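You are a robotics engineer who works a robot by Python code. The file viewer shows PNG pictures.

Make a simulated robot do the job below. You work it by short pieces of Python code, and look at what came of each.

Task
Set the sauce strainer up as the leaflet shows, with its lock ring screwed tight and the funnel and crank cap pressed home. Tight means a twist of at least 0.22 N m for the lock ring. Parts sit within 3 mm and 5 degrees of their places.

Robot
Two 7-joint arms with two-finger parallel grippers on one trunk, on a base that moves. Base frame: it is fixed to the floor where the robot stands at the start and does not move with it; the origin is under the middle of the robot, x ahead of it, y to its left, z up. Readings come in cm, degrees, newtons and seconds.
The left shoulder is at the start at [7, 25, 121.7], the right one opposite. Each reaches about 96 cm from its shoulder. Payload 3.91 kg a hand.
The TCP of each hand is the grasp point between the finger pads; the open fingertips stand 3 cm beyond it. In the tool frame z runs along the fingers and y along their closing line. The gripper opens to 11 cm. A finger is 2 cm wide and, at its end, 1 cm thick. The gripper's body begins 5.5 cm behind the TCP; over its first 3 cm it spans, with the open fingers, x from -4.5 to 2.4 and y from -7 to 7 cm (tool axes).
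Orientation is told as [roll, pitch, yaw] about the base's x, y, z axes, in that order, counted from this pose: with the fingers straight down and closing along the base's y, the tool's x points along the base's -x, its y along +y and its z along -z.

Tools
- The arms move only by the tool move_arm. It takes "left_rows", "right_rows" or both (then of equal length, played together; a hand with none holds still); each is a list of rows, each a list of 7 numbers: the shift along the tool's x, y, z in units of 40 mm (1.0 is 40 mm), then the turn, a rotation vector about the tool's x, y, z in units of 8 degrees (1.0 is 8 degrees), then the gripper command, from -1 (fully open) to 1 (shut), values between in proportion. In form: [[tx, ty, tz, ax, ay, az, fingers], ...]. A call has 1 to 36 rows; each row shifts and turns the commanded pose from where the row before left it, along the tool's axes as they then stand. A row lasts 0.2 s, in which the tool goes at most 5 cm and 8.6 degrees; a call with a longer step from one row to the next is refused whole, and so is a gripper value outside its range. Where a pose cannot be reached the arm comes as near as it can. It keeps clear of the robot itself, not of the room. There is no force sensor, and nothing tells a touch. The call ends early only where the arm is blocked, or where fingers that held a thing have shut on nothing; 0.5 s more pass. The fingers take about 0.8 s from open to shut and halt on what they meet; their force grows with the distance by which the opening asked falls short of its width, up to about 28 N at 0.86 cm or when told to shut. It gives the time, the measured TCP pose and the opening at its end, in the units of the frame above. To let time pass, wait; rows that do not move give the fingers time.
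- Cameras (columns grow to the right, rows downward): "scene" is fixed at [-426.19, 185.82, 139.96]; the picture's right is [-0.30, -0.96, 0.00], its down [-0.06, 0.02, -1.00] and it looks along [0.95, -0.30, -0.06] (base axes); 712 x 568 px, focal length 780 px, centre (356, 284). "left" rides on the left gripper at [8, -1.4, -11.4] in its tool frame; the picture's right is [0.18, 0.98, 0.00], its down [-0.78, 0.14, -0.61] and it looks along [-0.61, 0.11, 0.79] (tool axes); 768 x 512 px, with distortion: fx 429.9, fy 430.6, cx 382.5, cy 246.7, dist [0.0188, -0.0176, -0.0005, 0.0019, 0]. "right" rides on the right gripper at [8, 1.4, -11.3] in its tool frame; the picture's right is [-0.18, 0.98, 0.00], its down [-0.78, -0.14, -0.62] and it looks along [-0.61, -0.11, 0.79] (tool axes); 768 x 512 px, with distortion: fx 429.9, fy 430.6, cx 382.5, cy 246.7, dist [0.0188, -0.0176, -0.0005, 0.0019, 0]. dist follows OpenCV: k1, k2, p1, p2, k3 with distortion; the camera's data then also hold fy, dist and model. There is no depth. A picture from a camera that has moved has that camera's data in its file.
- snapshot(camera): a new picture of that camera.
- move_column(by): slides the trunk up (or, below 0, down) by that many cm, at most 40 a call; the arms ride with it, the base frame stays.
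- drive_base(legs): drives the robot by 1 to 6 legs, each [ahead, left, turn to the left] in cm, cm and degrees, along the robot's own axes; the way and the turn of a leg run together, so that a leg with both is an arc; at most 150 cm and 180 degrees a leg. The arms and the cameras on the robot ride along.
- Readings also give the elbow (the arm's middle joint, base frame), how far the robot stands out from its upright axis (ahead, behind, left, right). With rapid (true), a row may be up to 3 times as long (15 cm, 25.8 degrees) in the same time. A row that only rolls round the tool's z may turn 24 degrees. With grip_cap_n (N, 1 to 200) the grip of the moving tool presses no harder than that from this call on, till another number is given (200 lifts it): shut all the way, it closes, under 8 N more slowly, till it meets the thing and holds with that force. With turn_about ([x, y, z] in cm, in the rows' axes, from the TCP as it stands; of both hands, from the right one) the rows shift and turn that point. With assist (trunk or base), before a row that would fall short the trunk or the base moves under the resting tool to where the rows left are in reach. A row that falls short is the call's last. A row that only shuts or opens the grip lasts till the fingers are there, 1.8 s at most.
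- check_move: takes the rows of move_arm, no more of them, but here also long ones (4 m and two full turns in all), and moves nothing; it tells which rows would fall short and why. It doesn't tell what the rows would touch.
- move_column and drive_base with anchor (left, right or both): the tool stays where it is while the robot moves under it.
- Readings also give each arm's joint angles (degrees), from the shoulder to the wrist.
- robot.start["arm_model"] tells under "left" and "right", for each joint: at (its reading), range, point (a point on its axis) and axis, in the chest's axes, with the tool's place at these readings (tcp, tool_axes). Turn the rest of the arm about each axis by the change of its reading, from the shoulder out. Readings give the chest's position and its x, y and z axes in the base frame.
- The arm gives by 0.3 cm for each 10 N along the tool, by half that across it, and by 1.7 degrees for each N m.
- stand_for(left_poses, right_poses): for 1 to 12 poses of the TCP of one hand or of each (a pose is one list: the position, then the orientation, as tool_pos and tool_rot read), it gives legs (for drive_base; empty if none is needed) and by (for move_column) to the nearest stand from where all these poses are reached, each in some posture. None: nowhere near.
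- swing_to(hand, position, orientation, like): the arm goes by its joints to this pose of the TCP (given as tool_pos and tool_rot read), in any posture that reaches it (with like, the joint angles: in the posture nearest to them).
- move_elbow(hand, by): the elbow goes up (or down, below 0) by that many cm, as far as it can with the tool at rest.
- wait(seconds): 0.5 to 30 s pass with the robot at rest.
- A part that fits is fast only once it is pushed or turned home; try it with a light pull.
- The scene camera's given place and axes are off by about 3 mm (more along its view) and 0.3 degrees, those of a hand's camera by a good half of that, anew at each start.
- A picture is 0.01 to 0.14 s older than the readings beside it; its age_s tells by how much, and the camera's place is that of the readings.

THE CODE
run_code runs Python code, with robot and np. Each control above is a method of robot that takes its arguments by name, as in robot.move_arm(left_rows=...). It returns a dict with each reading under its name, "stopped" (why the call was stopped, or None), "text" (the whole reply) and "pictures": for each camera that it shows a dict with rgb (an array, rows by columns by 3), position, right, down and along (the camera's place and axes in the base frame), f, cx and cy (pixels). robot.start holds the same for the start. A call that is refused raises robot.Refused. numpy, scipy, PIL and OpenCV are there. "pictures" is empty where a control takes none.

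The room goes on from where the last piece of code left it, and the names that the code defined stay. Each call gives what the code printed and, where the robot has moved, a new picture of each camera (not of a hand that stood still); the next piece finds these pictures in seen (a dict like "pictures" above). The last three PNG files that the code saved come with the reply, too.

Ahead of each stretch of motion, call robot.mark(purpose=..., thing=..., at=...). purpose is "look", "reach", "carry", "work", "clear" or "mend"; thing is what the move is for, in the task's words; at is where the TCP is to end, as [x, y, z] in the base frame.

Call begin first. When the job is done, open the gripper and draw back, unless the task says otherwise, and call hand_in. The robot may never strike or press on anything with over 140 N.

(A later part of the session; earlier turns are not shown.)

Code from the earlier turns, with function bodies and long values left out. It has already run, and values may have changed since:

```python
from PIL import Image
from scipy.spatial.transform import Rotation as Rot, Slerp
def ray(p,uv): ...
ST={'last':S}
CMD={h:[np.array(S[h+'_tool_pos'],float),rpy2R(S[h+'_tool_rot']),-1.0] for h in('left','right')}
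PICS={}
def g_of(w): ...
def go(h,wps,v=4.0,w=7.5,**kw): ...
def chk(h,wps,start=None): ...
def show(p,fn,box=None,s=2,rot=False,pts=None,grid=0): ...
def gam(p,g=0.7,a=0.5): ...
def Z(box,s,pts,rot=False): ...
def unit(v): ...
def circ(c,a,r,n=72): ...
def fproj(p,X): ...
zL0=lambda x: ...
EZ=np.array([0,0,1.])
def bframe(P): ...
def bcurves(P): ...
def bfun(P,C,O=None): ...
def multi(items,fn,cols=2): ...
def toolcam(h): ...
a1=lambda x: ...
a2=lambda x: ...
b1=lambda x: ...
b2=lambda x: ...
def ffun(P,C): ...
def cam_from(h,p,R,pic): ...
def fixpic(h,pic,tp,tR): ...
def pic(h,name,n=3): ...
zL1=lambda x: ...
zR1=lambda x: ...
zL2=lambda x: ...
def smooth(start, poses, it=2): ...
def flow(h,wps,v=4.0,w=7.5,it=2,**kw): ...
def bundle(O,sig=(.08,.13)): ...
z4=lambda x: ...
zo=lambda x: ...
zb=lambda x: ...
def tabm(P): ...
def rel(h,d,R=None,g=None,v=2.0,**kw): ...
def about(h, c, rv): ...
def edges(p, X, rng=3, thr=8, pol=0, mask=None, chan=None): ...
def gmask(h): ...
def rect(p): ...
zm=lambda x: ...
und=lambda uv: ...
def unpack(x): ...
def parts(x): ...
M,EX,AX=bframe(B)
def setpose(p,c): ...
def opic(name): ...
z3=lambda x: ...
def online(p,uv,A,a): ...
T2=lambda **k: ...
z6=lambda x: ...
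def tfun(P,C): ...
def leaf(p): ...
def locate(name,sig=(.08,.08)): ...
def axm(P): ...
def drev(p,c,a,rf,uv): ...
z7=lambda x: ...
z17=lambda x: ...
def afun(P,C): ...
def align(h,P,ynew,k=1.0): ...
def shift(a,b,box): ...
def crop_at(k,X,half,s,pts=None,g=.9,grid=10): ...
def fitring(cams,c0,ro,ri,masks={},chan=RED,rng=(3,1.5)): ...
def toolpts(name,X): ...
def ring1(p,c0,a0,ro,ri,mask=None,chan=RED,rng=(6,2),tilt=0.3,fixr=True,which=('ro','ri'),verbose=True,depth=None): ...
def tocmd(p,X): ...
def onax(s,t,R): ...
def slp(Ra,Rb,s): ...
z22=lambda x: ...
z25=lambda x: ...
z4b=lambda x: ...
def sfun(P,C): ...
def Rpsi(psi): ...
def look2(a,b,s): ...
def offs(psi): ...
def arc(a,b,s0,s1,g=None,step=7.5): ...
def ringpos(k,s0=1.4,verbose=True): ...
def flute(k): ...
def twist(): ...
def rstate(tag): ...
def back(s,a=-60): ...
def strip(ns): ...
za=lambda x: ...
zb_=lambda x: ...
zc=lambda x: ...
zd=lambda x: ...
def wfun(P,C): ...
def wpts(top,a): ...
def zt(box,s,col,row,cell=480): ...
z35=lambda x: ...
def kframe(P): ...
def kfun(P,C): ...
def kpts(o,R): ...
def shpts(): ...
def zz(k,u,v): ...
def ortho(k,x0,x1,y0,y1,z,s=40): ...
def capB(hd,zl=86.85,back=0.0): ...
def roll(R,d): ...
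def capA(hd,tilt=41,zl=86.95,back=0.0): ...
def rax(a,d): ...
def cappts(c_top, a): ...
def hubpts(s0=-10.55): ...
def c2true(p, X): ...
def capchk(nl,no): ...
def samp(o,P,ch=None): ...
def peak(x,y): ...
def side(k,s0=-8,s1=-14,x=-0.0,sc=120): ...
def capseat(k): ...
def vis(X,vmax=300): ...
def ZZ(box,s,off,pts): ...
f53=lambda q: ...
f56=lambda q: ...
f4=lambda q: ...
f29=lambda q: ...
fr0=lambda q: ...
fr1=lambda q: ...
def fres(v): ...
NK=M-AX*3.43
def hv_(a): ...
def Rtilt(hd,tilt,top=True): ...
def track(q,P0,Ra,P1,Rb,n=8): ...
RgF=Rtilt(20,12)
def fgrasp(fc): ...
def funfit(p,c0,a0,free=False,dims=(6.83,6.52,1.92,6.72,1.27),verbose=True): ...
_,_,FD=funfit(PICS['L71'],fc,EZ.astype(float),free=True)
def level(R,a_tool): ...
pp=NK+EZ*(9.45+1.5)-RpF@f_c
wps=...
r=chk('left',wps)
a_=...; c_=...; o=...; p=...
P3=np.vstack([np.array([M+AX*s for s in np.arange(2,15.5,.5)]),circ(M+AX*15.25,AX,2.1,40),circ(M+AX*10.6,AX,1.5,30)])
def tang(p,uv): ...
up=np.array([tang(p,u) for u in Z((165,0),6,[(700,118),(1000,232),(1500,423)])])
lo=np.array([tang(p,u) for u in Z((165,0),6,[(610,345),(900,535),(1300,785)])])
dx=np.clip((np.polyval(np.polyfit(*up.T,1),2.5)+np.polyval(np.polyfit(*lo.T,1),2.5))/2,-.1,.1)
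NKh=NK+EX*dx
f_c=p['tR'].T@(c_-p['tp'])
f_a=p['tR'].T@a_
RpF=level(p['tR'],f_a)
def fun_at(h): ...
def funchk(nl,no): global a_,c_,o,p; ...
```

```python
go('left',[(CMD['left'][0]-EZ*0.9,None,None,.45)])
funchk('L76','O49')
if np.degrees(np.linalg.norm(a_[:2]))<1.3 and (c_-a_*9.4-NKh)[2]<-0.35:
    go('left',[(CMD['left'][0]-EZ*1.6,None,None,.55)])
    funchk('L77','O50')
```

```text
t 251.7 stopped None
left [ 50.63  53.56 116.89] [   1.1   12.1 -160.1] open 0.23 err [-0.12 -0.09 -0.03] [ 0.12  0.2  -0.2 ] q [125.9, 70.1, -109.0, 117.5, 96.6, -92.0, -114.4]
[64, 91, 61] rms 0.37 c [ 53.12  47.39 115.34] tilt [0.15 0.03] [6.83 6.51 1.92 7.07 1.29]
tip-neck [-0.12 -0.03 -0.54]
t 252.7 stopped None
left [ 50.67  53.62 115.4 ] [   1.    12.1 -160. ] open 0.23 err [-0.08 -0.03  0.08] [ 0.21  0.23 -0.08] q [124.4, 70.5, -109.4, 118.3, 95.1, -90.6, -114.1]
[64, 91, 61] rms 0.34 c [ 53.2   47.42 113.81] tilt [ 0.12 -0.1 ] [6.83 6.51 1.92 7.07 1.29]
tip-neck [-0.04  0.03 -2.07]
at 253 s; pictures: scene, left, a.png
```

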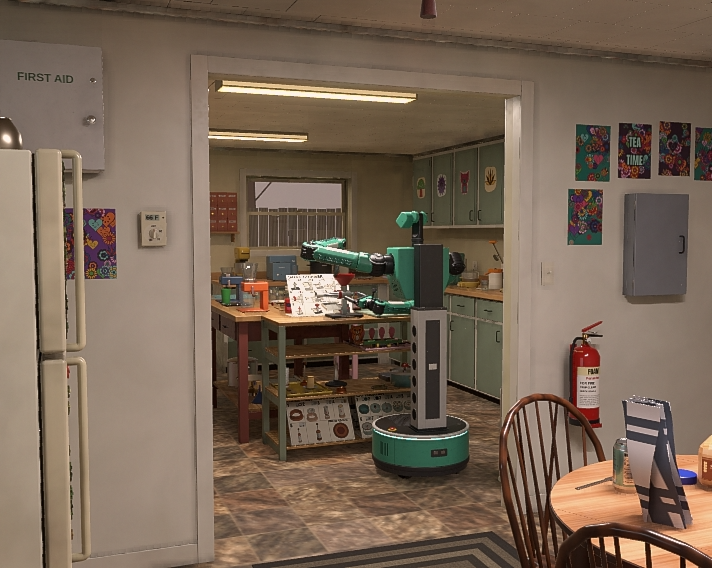

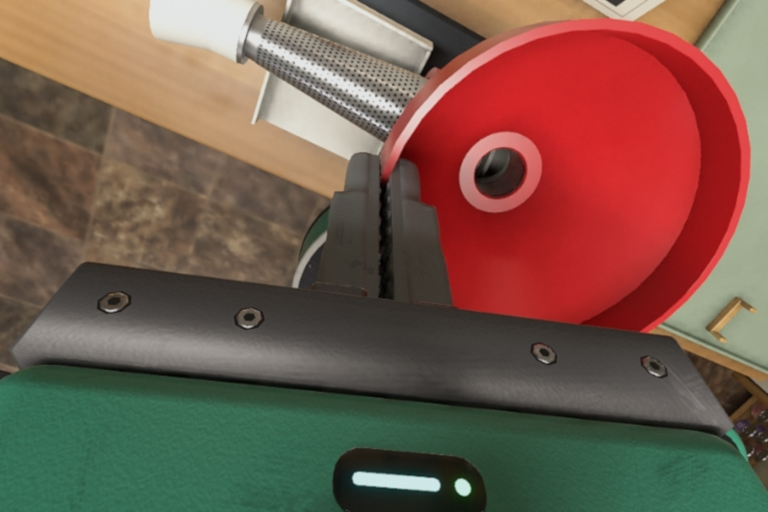

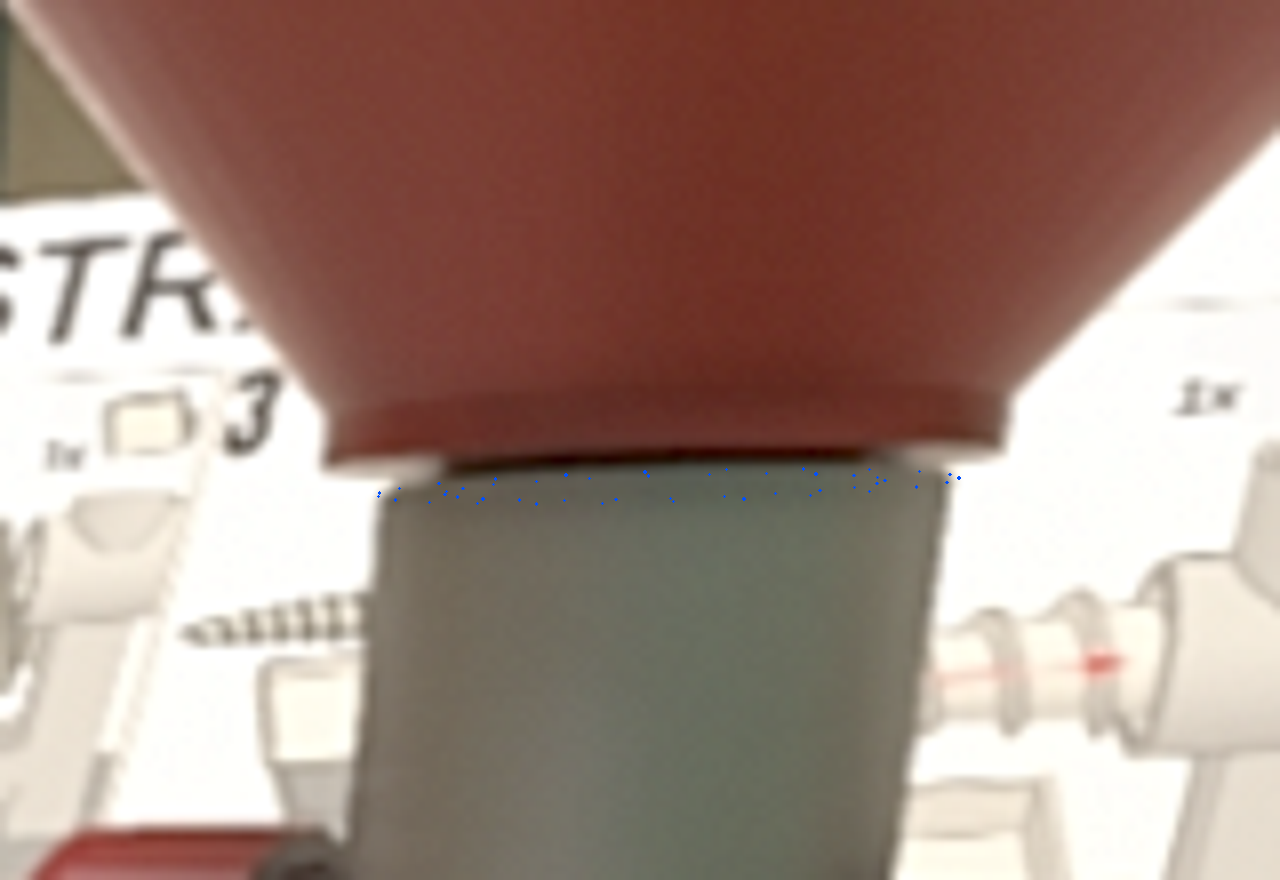

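```python
RV_=Rtilt(20,0); c0=CMD['left'][0].copy()
cen=np.array([NKh[0],NKh[1],0]); inw=-hv_(110)
robot.mark(purpose='clear',thing='funnel',at=list(map(float,c0+EZ*3)))
go('left',[(None,None,g_of(1.7))])
opic('O51')
robot.mark(purpose='reach',thing='funnel',at=list(map(float,cen+EZ*110.1)))
go('left',[(c0+EZ*2.2,None,None,2.2),(c0+EZ*3.0+inw*1.0,slp(RpF,RV_,.2),None,2.2),(c0+EZ*2.8+inw*3.3,slp(RpF,RV_,.5),None,2.5),(cen+EZ*116-inw*1.2,RV_,None,2.5),(cen+EZ*113,RV_,None,2.0),(cen+EZ*110.9,RV_,None,1.1)])
p=pic('left','L78'); opic('O52')
print(p['tp']-cen)
multi([(gam(PICS[k]),(490,20,610,90),6,None,0) for k in ('O50','O51','O52')]+[(gam(p),(320,125,440,245),6,fproj(p,np.vstack([circ(cen+EZ*107.1,EZ,2.05,30),circ(cen+EZ*107.1,EZ,1.3,30)])),0)],'a.png',2)
```

```text
t 253.3 stopped None
left [ 50.85  53.49 115.34] [   1.   12. -160.] open 1.71 err [ 0.1  -0.16  0.02] [ 0.17  0.32 -0.08] q [124.3, 70.4, -109.4, 118.2, 95.1, -90.5, -114.0]
t 255.5 stopped None
left [ 53.12  47.42 110.9 ] [  -0.1    0.  -160. ] open 1.71 err [-0.1   0.01  0.  ] [0.09 0.03 0.  ] q [118.0, 58.7, -111.8, 111.0, 104.0, -87.5, -110.8]
[ -0.04  -0.03 110.86]
at 256 s; pictures: scene, left, a.png
```

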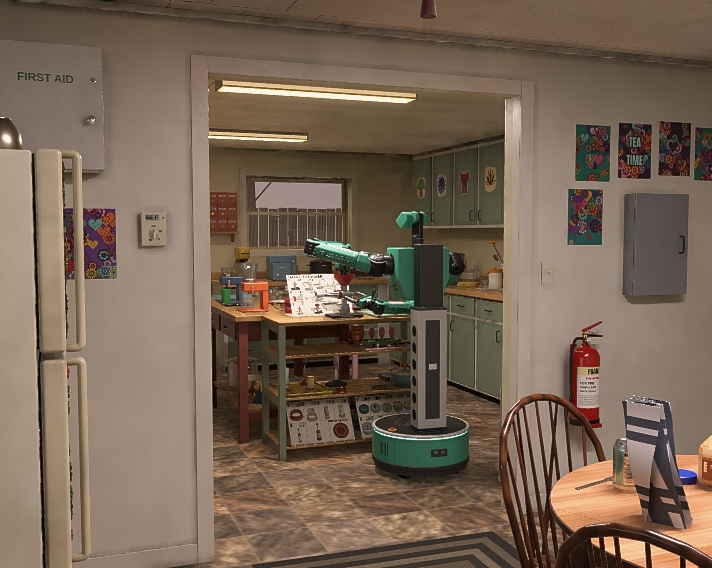

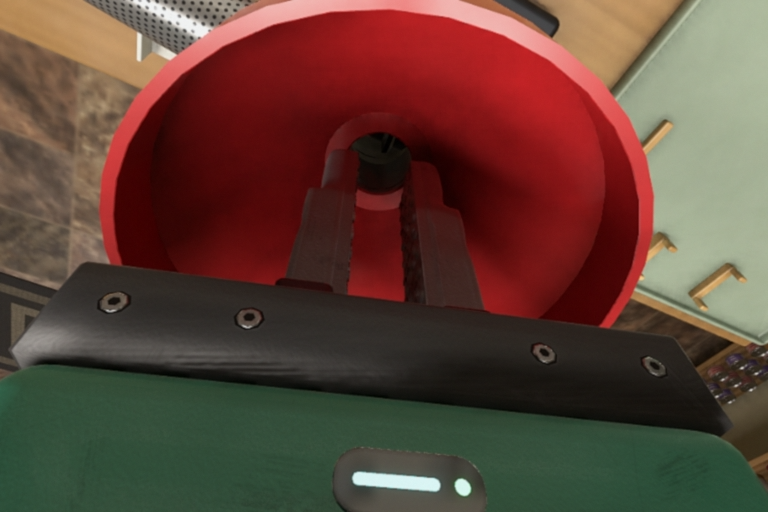

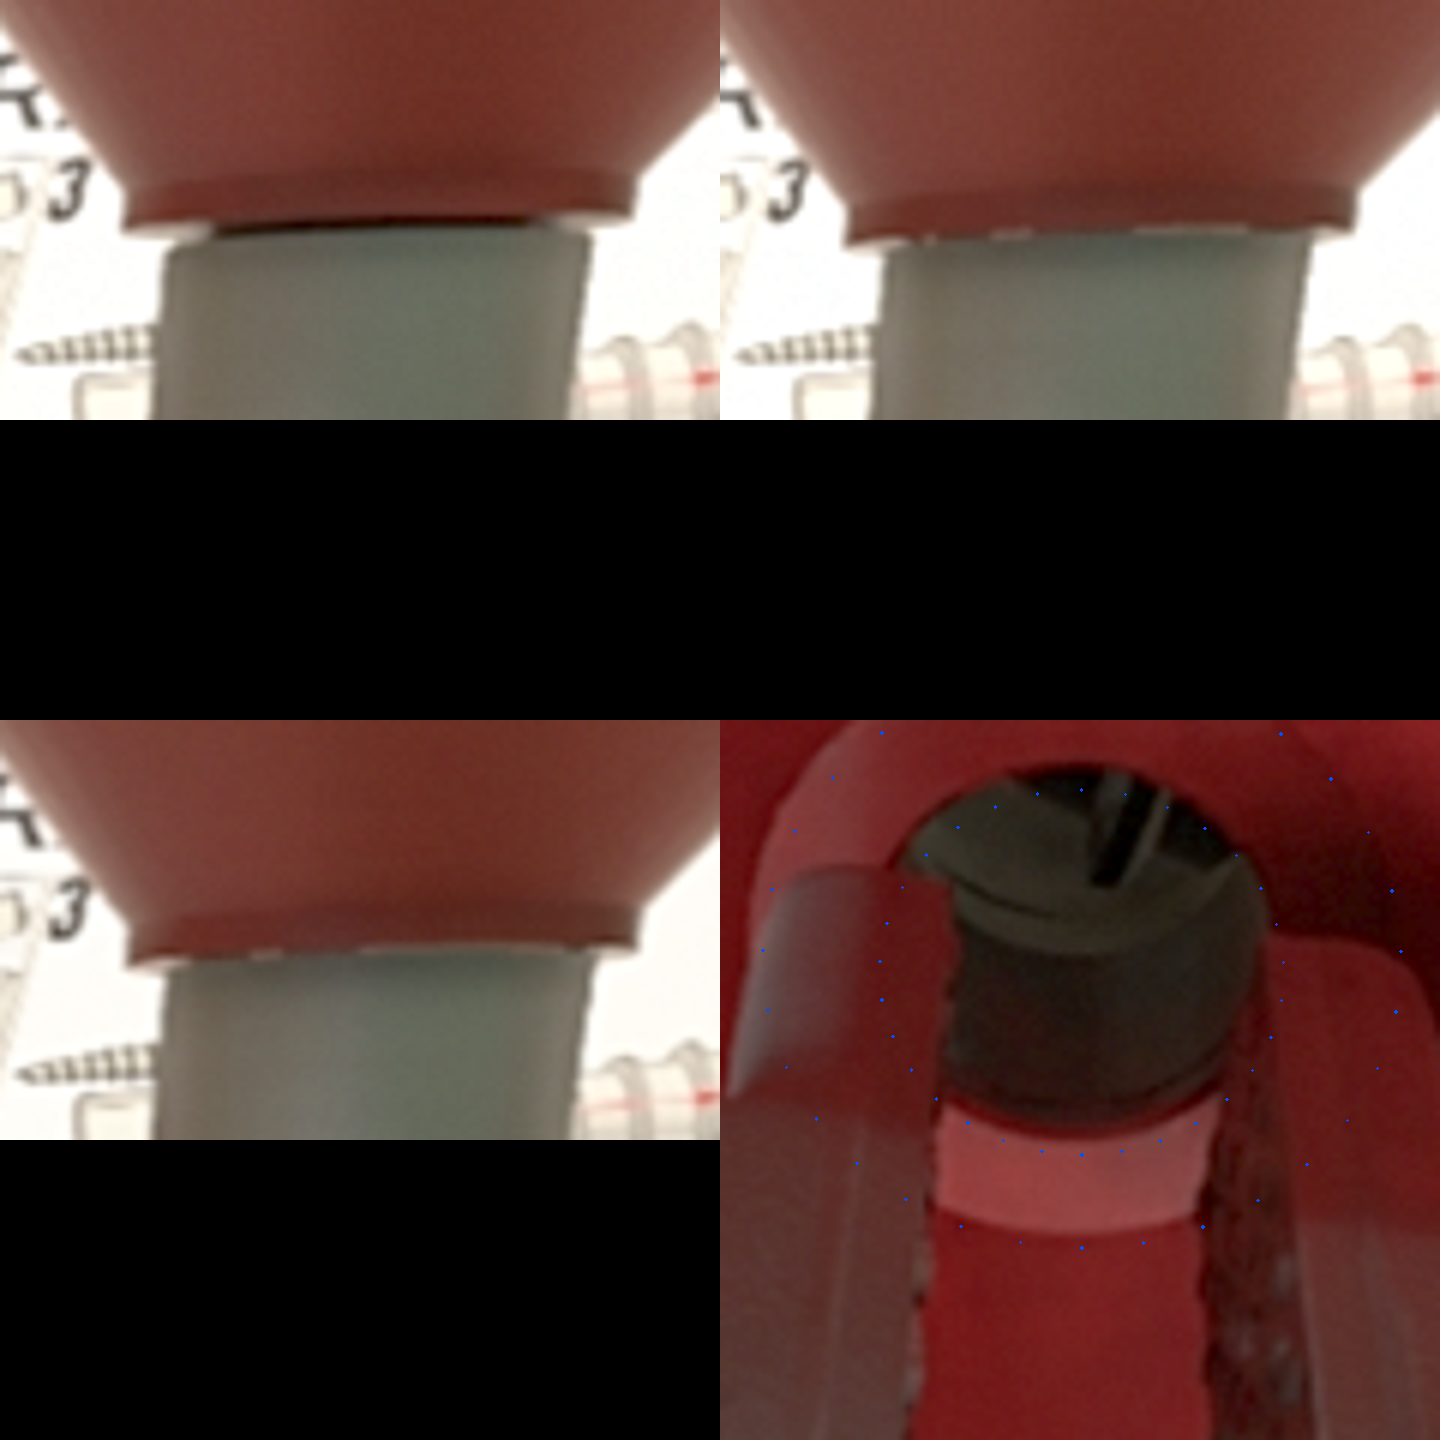

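```python
LS=unit(np.cross(EZ,NK-np.array(PICS['O52']['position'])))
def nside(k,sc=120):
    s=np.linspace(3,-3,6*sc); z=np.linspace(1.2,-1.0,int(2.2*sc))
    P=NK+s[None,:,None]*LS+z[:,None,None]*EZ
    return np.clip(np.stack([samp(PICS[k],P,c) for c in np.eye(3)],2),0,255).astype(np.uint8)
def funseat(k):
    o=PICS[k]; out=[]
    for sg in (1,-1):
        z=np.arange(0.4,2.6,.01); v=[]
        for s in np.linspace(3.1,3.6,6):
            v.append(peak(z,np.gradient(samp(o,NK+sg*s*LS+z[:,None]*EZ,(0,-1,0))))-(s-3.35))
        out.append(np.median(v))
    z=np.arange(2.5,3.4,.01)
    ref=peak(z,-np.gradient(samp(o,M+np.linspace(-.4,.4,7)[None,:,None]*AX+z[:,None,None]*EZ,(1,-1,0)).mean(1)))
    return 'coneL %.3f coneR %.3f ref %.3f -> %.3f'%(out[0],out[1],ref,np.mean(out)-ref)
for k in ('O50','O51','O52'): print(k,funseat(k))
robot.mark(purpose='work',thing='funnel',at=list(map(float,cen+EZ*109.9)))
for n,z in enumerate((109.5,108.75)):
    go('left',[(cen+EZ*z,None,None,.4)])
    p=pic('left','Lf%d'%n); opic('Of%d'%n); print(p['tp']-cen,funseat('Of%d'%n))
Image.fromarray(np.vstack([np.hstack([nside('O50'),nside('O52')]),np.hstack([nside('Of0'),nside('Of1')])])).save('a.png')
```

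```text
O50 coneL 1.078 coneR 1.606 ref 3.031 -> -1.690
O51 coneL 1.075 coneR 1.469 ref 3.032 -> -1.760
O52 coneL 1.082 coneR 1.458 ref 3.026 -> -1.757
t 256.6 stopped None
left [ 53.04  47.28 109.86] [   0.     0.1 -160. ] open 1.7 err [-0.18 -0.13  0.36] [ 0.03 -0.09  0.  ] q [116.8, 59.0, -111.9, 111.3, 102.9, -86.5, -110.7]
[ -0.11  -0.05 109.88] coneL 1.047 coneR 1.419 ref 2.973 -> -1.740
t 257.1 stopped None
left [ 53.03  47.31 109.85] [   0.2    0.1 -160.1] open 1.68 err [-0.19 -0.1   1.1 ] [-0.15 -0.16 -0.1 ] q [116.5, 58.9, -111.7, 111.1, 102.8, -86.4, -110.8]
[ -0.13   0.02 109.87] coneL 1.022 coneR 1.341 ref 2.972 -> -1.791
at 257 s; pictures: scene, left, a.png
```

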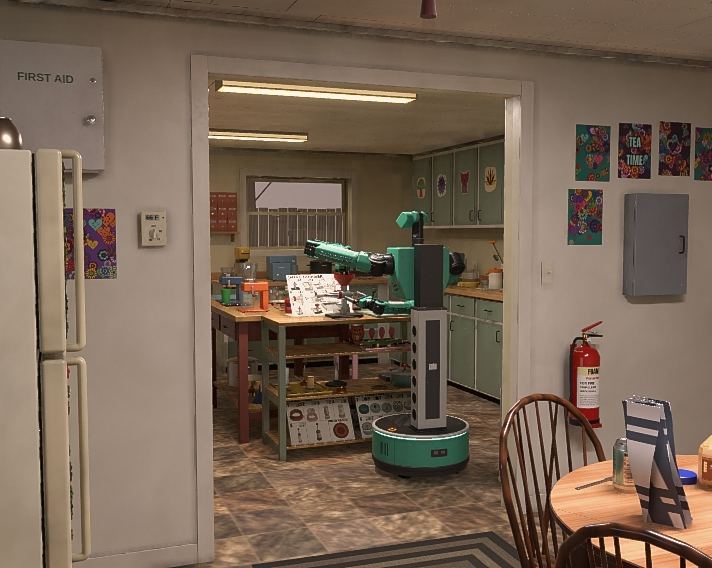

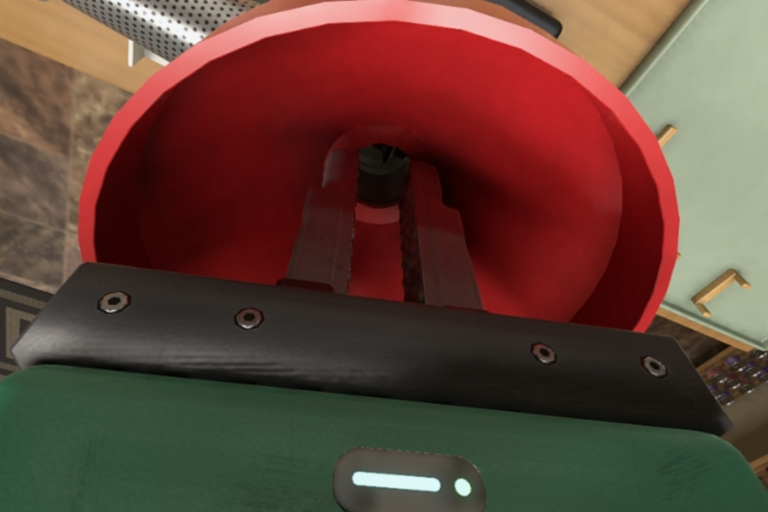

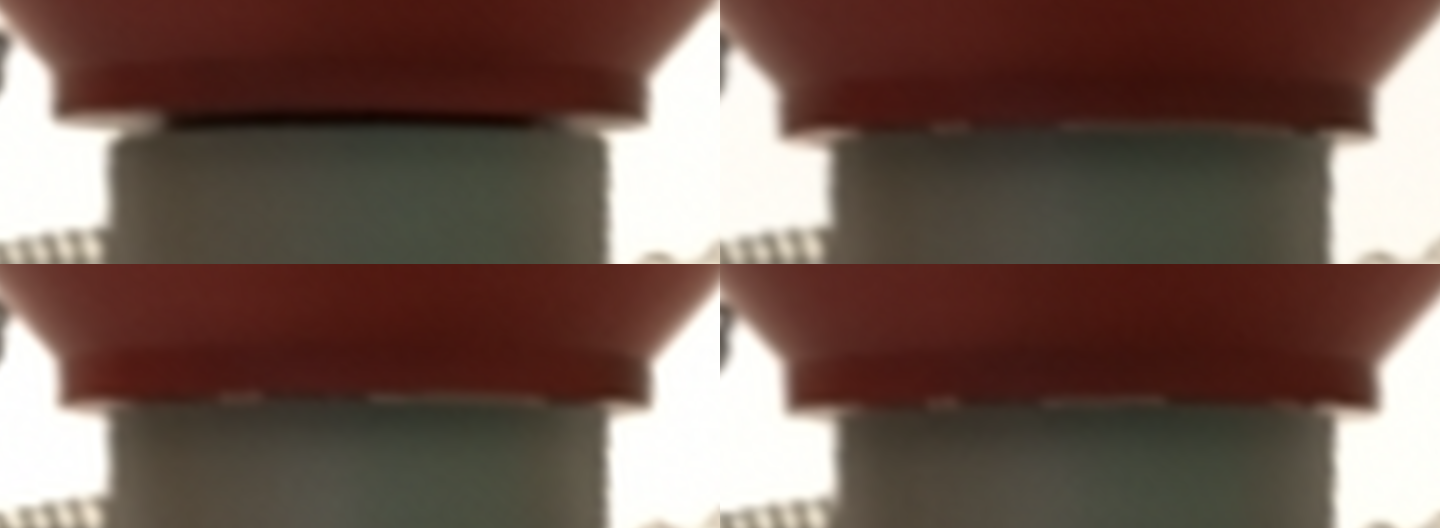

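```python
fc2=cen+EZ*113.66+np.array([-.02,0.01,0]); pg=fgrasp(fc2)+EZ*0.15
robot.mark(purpose='reach',thing='funnel',at=list(map(float,pg)))
go('left',[(cen+EZ*111,None,None,1.2),(cen+EZ*116-inw*1.2,None,None,2.6),(pg+EZ*2.9+inw*3.3,slp(RV_,RgF,.5),None,2.6),(pg+EZ*3.1+inw*.9,slp(RV_,RgF,.9),None,2.5),(pg+EZ*2.3,RgF,None,2.2),(pg,RgF,None,1.2)])
p=pic('left','L79'); opic('O53')
c_,a_,_=funfit(p,fc2,EZ.astype(float),dims=FD)
print('rim centre in tool',p['tR'].T@(c_-p['tp']),'held:',f_c)
Image.fromarray(np.hstack([nside('O52'),nside('O53')])).save('a.png')
```

```text
t 259.5 stopped None
left [ 50.17  53.53 115.22] [   0.2   11.7 -160. ] open 1.72 err [-0.16  0.06 -0.07] [-0.29  0.21 -0.04] q [124.7, 70.4, -109.6, 118.8, 95.4, -91.6, -113.5]
[56, 95, 61] rms 0.34 c [ 53.2   47.41 113.58] tilt [0.13 0.23] [6.83 6.51 1.92 7.07 1.29]
rim centre in tool [0.31 6.81 1.79] held: [-0.18  6.67  1.74]
at 260 s; pictures: scene, left, a.png
```

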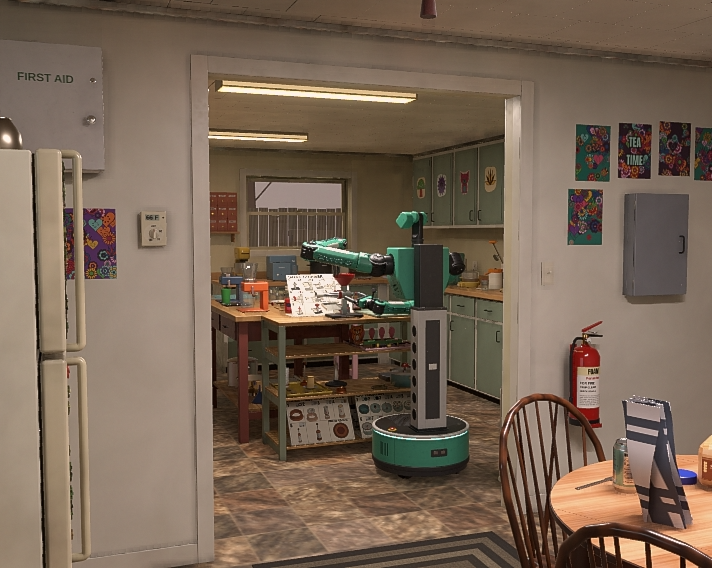

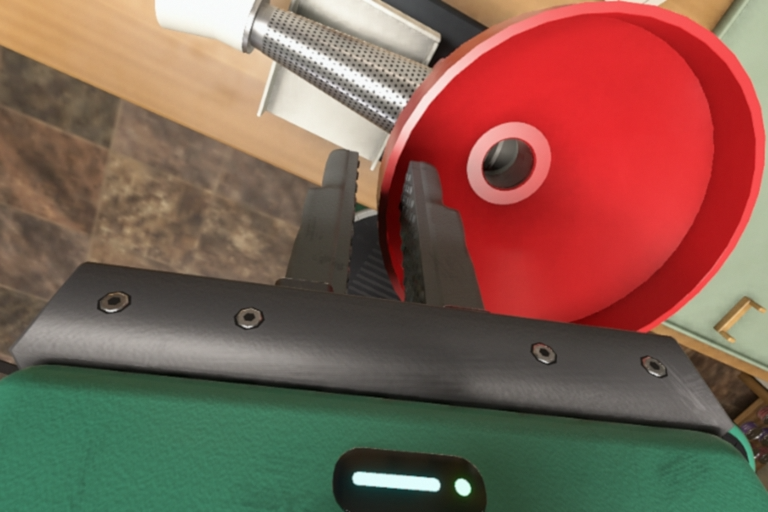

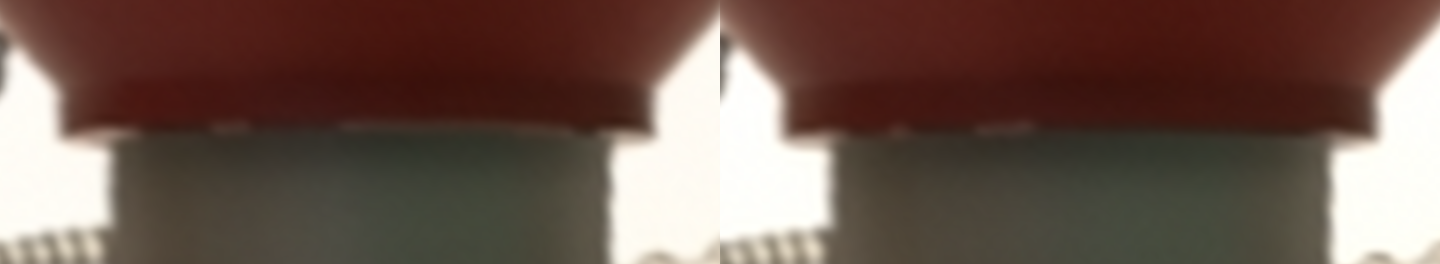

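```python
robot.mark(purpose='work',thing='funnel',at=list(map(float,pg+EZ*0.25)))
go('left',[(CMD['left'][0]+p['tR']@np.array([0.42,0.11,0.0]),None,None)])
p=pic('left','L80'); c_,a_,_=funfit(p,fc2,EZ.astype(float),dims=FD); d=p['tR'].T@(c_-p['tp']); print('rim centre in tool',d,p['tp'])
if abs(d[1]-6.67)<0.08:
    go('left',[(None,None,1.0)],grip_cap_n=5)
    p=pic('left','L81'); opic('O54'); c_,a_,_=funfit(p,fc2,EZ.astype(float),dims=FD); print('rim centre in tool',p['tR'].T@(c_-p['tp']),p['tp'])
    go('left',[(CMD['left'][0]+EZ*0.25,None,None,.13)])
    p=pic('left','L82'); opic('O55'); c_,a_,_=funfit(p,fc2,EZ.astype(float),dims=FD); print('rim centre in tool',p['tR'].T@(c_-p['tp']),p['tp'])
    for k in('O53','O54','O55'): print(k,funseat(k))
    Image.fromarray(np.vstack([nside('O53'),nside('O54'),nside('O55')])).save('a.png')
```

```text
t 260.2 stopped None
left [ 50.59  53.53 115.46] [   0.1   11.7 -160. ] open 1.72 err [-0.17  0.02  0.08] [-0.19  0.25 -0.02] q [124.5, 69.9, -109.5, 118.0, 95.4, -91.5, -113.8]
[64, 91, 61] rms 0.37 c [ 53.09  47.42 113.66] tilt [0.12 0.03] [6.83 6.51 1.92 7.07 1.29]
rim centre in tool [-0.1   6.63  1.75] [ 50.58  53.56 115.39]
t 261.6 stopped None
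left [ 50.6   53.55 115.49] [   0.1   11.7 -160.1] open 0.26 err [-0.16  0.04  0.11] [-0.19  0.25 -0.12] q [124.4, 70.0, -109.4, 117.9, 95.4, -91.5, -113.9]
[64, 91, 61] rms 0.37 c [ 53.1   47.42 113.66] tilt [0.15 0.21] [6.83 6.51 1.92 7.07 1.29]
rim centre in tool [-0.1   6.66  1.78] [ 50.59  53.59 115.42]
t 262.2 stopped None
left [ 50.72  53.51 115.64] [   0.1   11.6 -160.1] open 0.26 err [-0.04  0.    0.01] [-0.23  0.34 -0.12] q [126.1, 69.6, -111.1, 117.7, 96.0, -91.1, -114.0]
[65, 92, 61] rms 0.35 c [ 53.23  47.35 113.79] tilt [ 0.36 -0.39] [6.83 6.51 1.92 7.07 1.29]
rim centre in tool [-0.14  6.66  1.86] [ 50.74  53.54 115.63]
O53 coneL 1.072 coneR 1.404 ref 3.036 -> -1.797
O54 coneL 1.074 coneR 1.461 ref 3.034 -> -1.766
O55 coneL 1.081 coneR 1.525 ref 3.030 -> -1.727
at 262 s; pictures: scene, left, a.png
```

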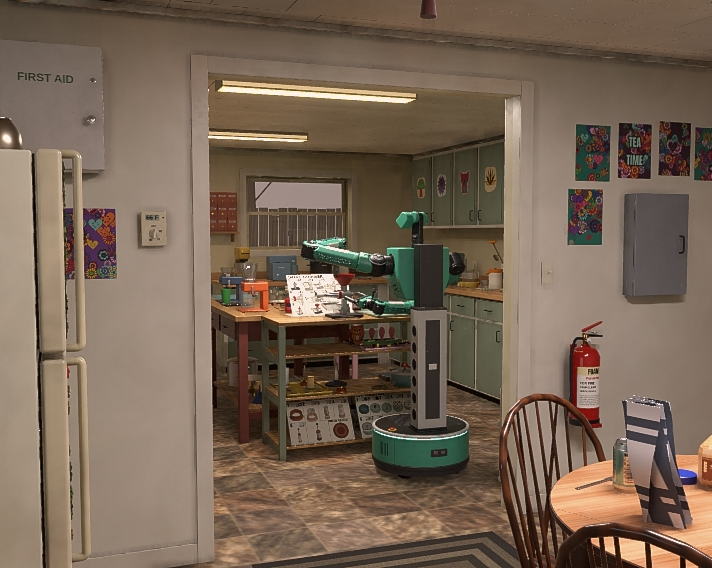

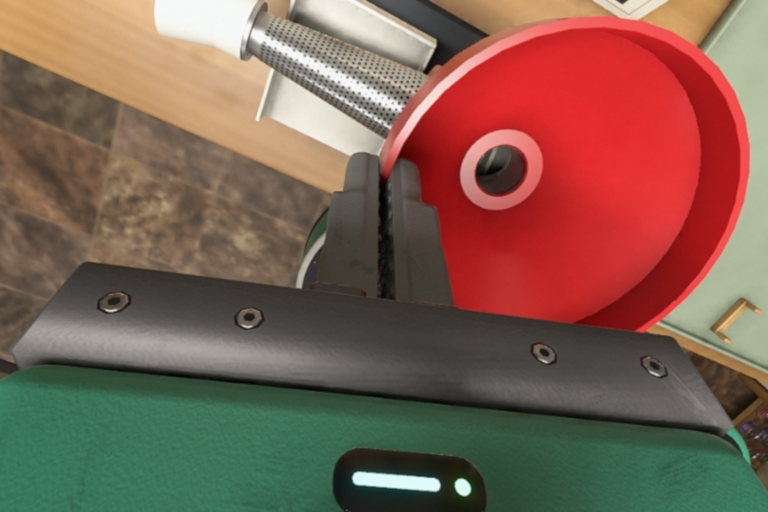

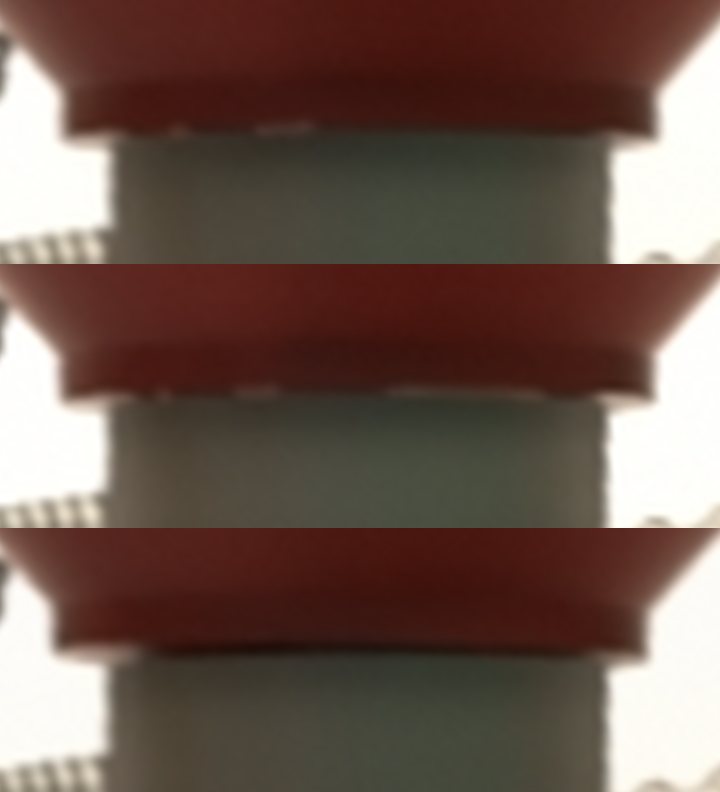

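```python
go('left',[(CMD['left'][0]+EZ*0.35,None,None,.18)])
p=pic('left','L83'); opic('O56'); c_,a_,_=funfit(p,fc2+EZ*.3,EZ.astype(float),dims=FD); print('rim centre in tool',p['tR'].T@(c_-p['tp']),p['tp'])
Image.fromarray(np.vstack([nside('O54'),nside('O55'),nside('O56')])).save('a.png')
```

```text
t 262.9 stopped None
left [ 50.57  53.4  115.98] [   0.1   11.5 -160.2] open 0.27 err [-0.19 -0.11  0.  ] [-0.26  0.44 -0.22] q [126.3, 69.5, -110.8, 117.6, 96.3, -91.6, -114.0]
[65, 92, 61] rms 0.34 c [ 53.06  47.3  114.09] tilt [ 0.37 -0.48] [6.83 6.51 1.92 7.07 1.29]
rim centre in tool [-0.14  6.66  1.88] [ 50.57  53.49 115.95]
at 263 s; pictures: scene, left, a.png
```

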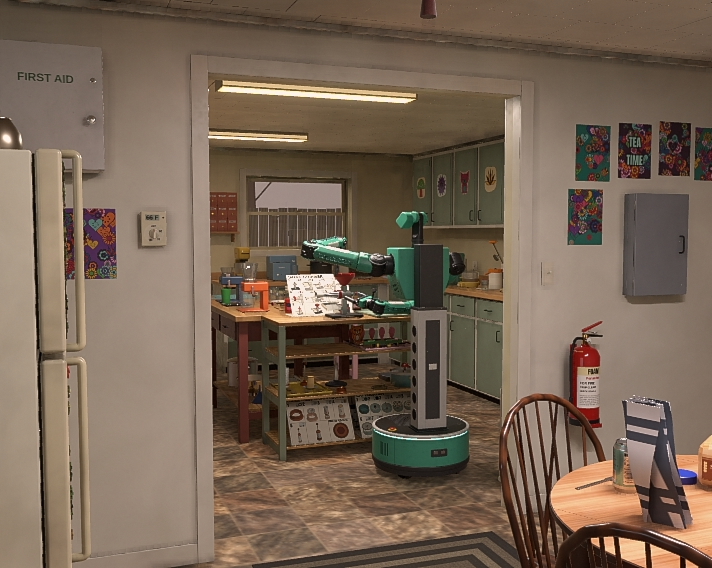

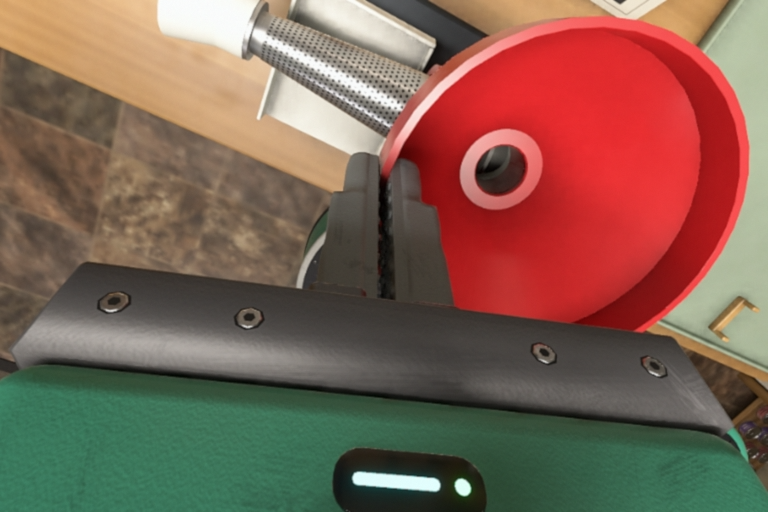

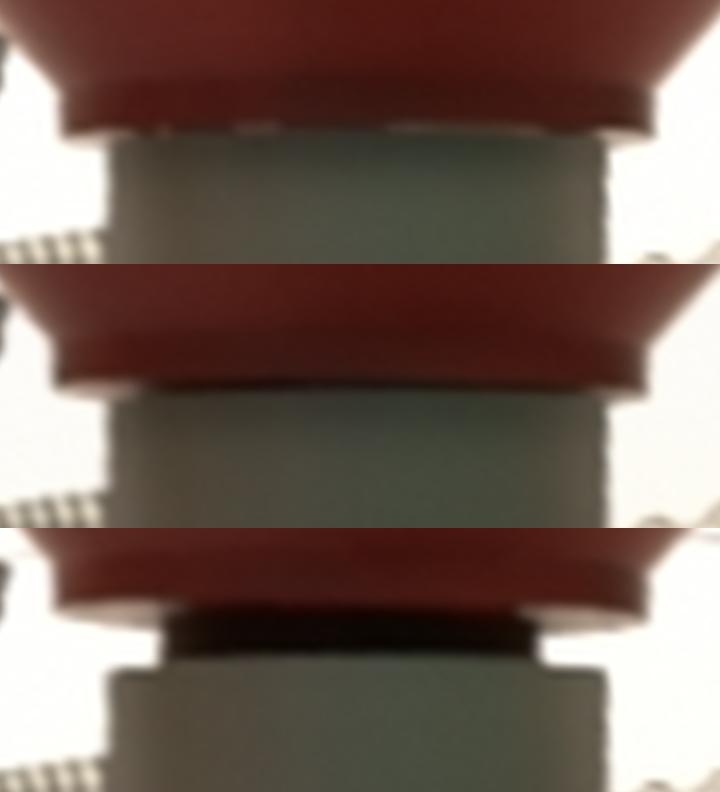

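```python
robot.mark(purpose='work',thing='funnel',at=list(map(float,pg)))
go('left',[(None,None,1.0)],grip_cap_n=200)
p=pic('left','L84'); c_,a_,_=funfit(p,c_,a_,dims=FD)
f_c=p['tR'].T@(c_-p['tp']); f_a=p['tR'].T@a_
CMD['left'][0]=p['tp'].copy();CMD['left'][1]=p['tR'].copy(); RpF=level(p['tR'],f_a)
NKh=np.array([53.17,47.41,106.48])
go('left',[(fun_at(0.6),RpF,None,.7)])
funchk('L85','O57')
```

```text
t 263.5 stopped None
left [ 50.58  53.39 116.06] [  -0.3   11.8 -160.1] open 0.23 err [-0.18 -0.12  0.08] [ 0.21  0.29 -0.04] q [126.3, 69.3, -110.8, 117.8, 96.0, -91.7, -113.7]
[65, 92, 61] rms 0.35 c [ 53.11  47.34 114.23] tilt [ 0.27 -0.94] [6.83 6.51 1.92 7.07 1.29]
t 264.8 stopped None
left [ 50.67  53.51 118.31] [   1.2   11.8 -159.9] open 0.19 err [-0.01 -0.11  0.04] [-0.45 -0.2  -0.1 ] q [127.5, 69.3, -108.8, 116.2, 98.3, -93.2, -114.9]
[65, 92, 61] rms 0.39 c [ 53.19  47.38 116.52] tilt [-0.1   0.11] [6.83 6.51 1.92 7.07 1.29]
tip-neck [ 0.03 -0.05  0.64]
at 265 s; pictures: scene, left, a.png
```

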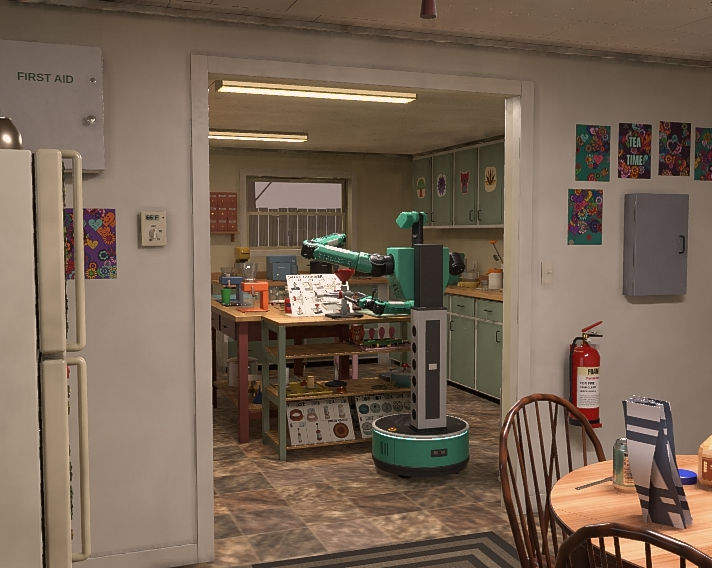

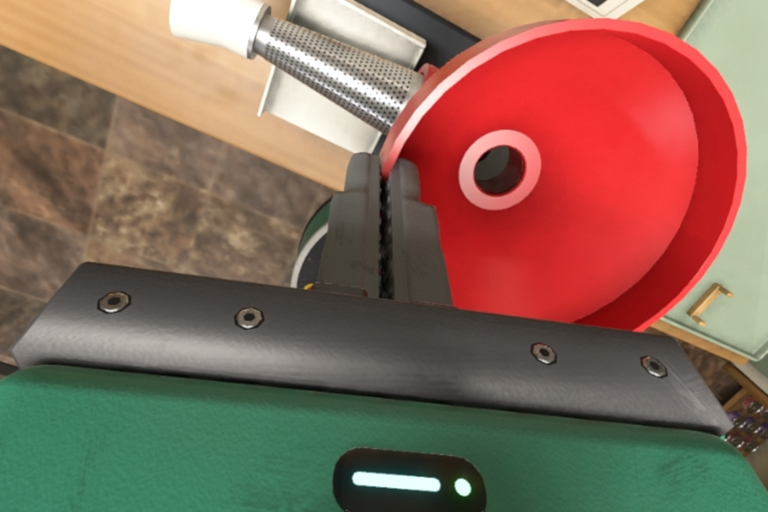

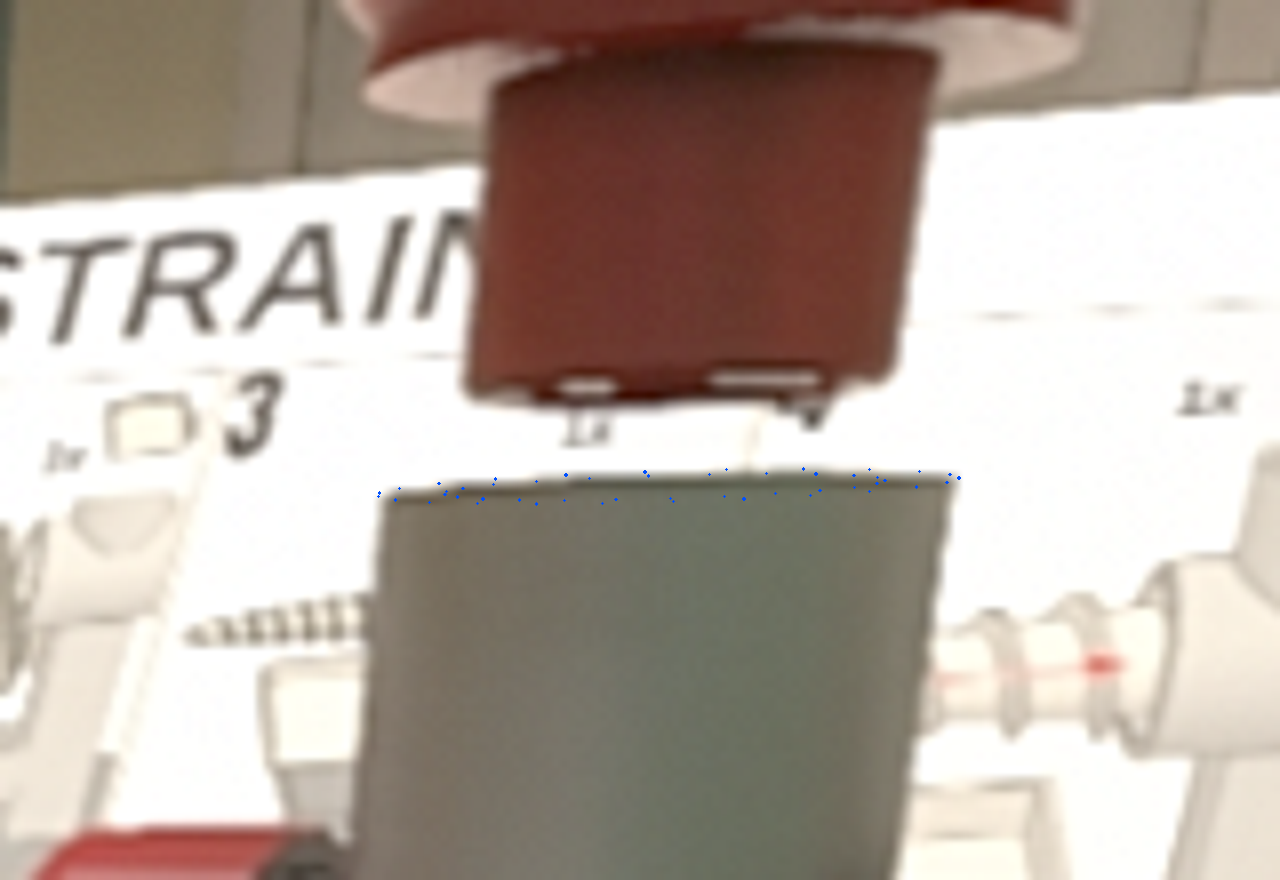

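```python
go('left',[(CMD['left'][0]-EZ*1.1+np.array([-.01,.02,0]),None,None,.5)])
funchk('L86','O58')
if np.degrees(np.linalg.norm(a_[:2]))<1.3 and (c_-a_*9.4-NKh)[2]<-0.3:
    go('left',[(CMD['left'][0]-EZ*1.45,None,None,.5)])
    funchk('L87','O59'); print(p['tR'].T@(c_-p['tp']))
    go('left',[(CMD['left'][0]-EZ*0.32,None,None,.2)])
    funchk('L88','O60'); print(p['tR'].T@(c_-p['tp']))
    Image.fromarray(np.vstack([nside('O59'),nside('O60')])).save('a.png')
```

```text
t 265.6 stopped None
left [ 50.83  53.56 117.09] [   1.1   11.7 -159.9] open 0.19 err [ 0.16 -0.08 -0.08] [-0.39 -0.07 -0.08] q [126.3, 69.8, -109.1, 116.9, 97.2, -92.2, -114.6]
[65, 92, 61] rms 0.38 c [ 53.24  47.4  115.33] tilt [-0.04  0.04] [6.83 6.51 1.92 7.07 1.29]
tip-neck [ 0.08 -0.01 -0.55]
t 266.6 stopped None
left [ 50.73  53.58 115.67] [   1.3   11.8 -159.9] open 0.19 err [ 0.06 -0.06 -0.05] [-0.54 -0.23 -0.12] q [124.9, 70.3, -109.5, 117.9, 95.8, -90.9, -114.1]
[65, 92, 61] rms 0.34 c [ 53.14  47.38 113.87] tilt [-0.11  0.01] [6.83 6.51 1.92 7.07 1.29]
tip-neck [-0.01 -0.03 -2.01]
[-0.21  6.66  1.92]
t 267.4 stopped None
left [ 50.81  53.64 115.42] [   1.3   11.9 -159.9] open 0.19 err [ 0.14 -0.    0.02] [-0.51 -0.32 -0.12] q [124.5, 70.4, -109.6, 117.8, 95.6, -90.5, -114.2]
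[65, 92, 61] rms 0.34 c [ 53.25  47.49 113.64] tilt [-0.09  0.38] [6.83 6.51 1.92 7.07 1.29]
tip-neck [ 0.09  0.01 -2.24]
[-0.21  6.66  1.87]
at 267 s; pictures: scene, left, a.png
```

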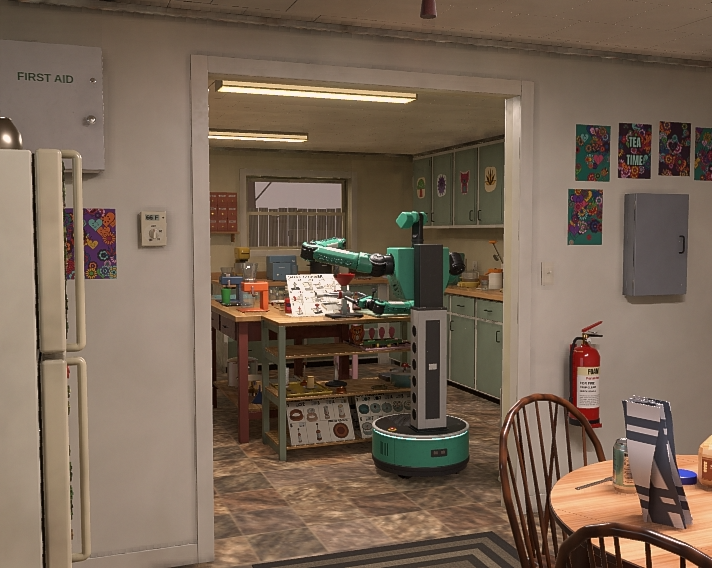

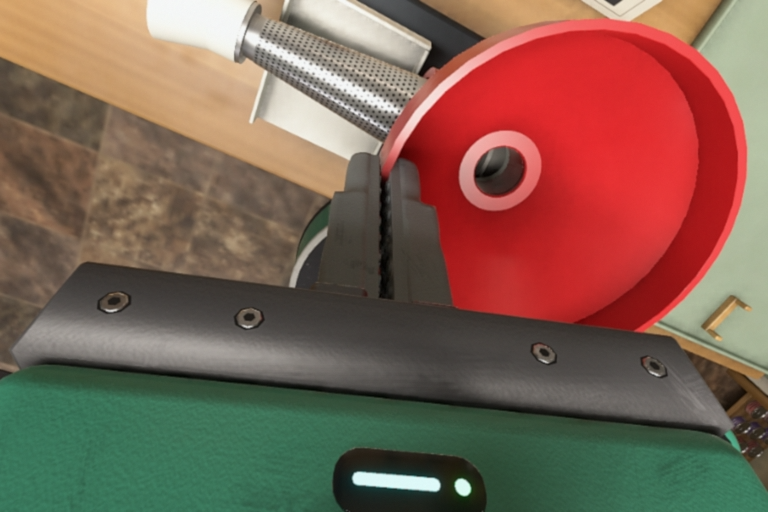

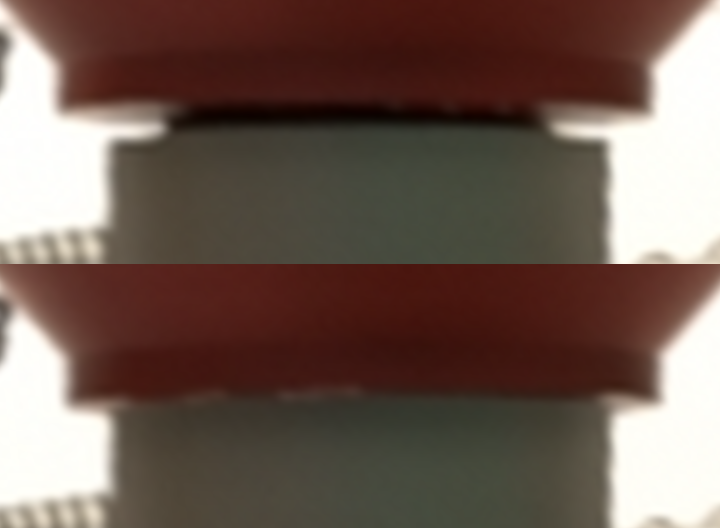

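```python
cS=CMD['left'][0].copy()
go('left',[(cS-EZ*0.35+inw*0.25,None,None,.22)])
funchk('L89','O61'); print(p['tR'].T@(c_-p['tp']),p['tp']-CMD['left'][0])
if np.degrees(np.linalg.norm(a_[:2]))<1.5:
    go('left',[(cS-EZ*0.75+inw*0.5,None,None,.24),(None,None,None)])
    funchk('L90','O62'); print(p['tR'].T@(c_-p['tp']),p['tp']-CMD['left'][0])
    Image.fromarray(np.vstack([nside('O60'),nside('O61'),nside('O62')])).save('a.png')
```

```text
t 268.1 stopped None
left [ 50.79  53.6  115.41] [   1.    11.9 -159.7] open 0.19 err [0.03 0.19 0.36] [-0.23 -0.22  0.14] q [124.4, 70.1, -109.5, 117.8, 95.4, -90.5, -113.9]
[64, 91, 61] rms 0.36 c [ 53.26  47.45 113.68] tilt [0.02 0.47] [6.83 6.51 1.92 7.07 1.29]
tip-neck [ 0.09 -0.04 -2.2 ]
[-0.19  6.65  1.85] [0.03 0.26 0.35]
t 268.7 stopped None
left [ 50.73  53.46 115.43] [   0.9   12.5 -159.6] open 0.19 err [-0.11  0.29  0.78] [ 0.07 -0.75  0.26] q [124.2, 69.8, -109.4, 118.0, 94.8, -90.5, -113.2]
[64, 91, 61] rms 0.35 c [ 53.22  47.36 113.68] tilt [0.11 0.27] [6.83 6.51 1.92 7.07 1.29]
tip-neck [ 0.04 -0.1  -2.2 ]
[-0.21  6.65  1.84] [-0.11  0.38  0.76]
at 269 s; pictures: scene, a.png
```

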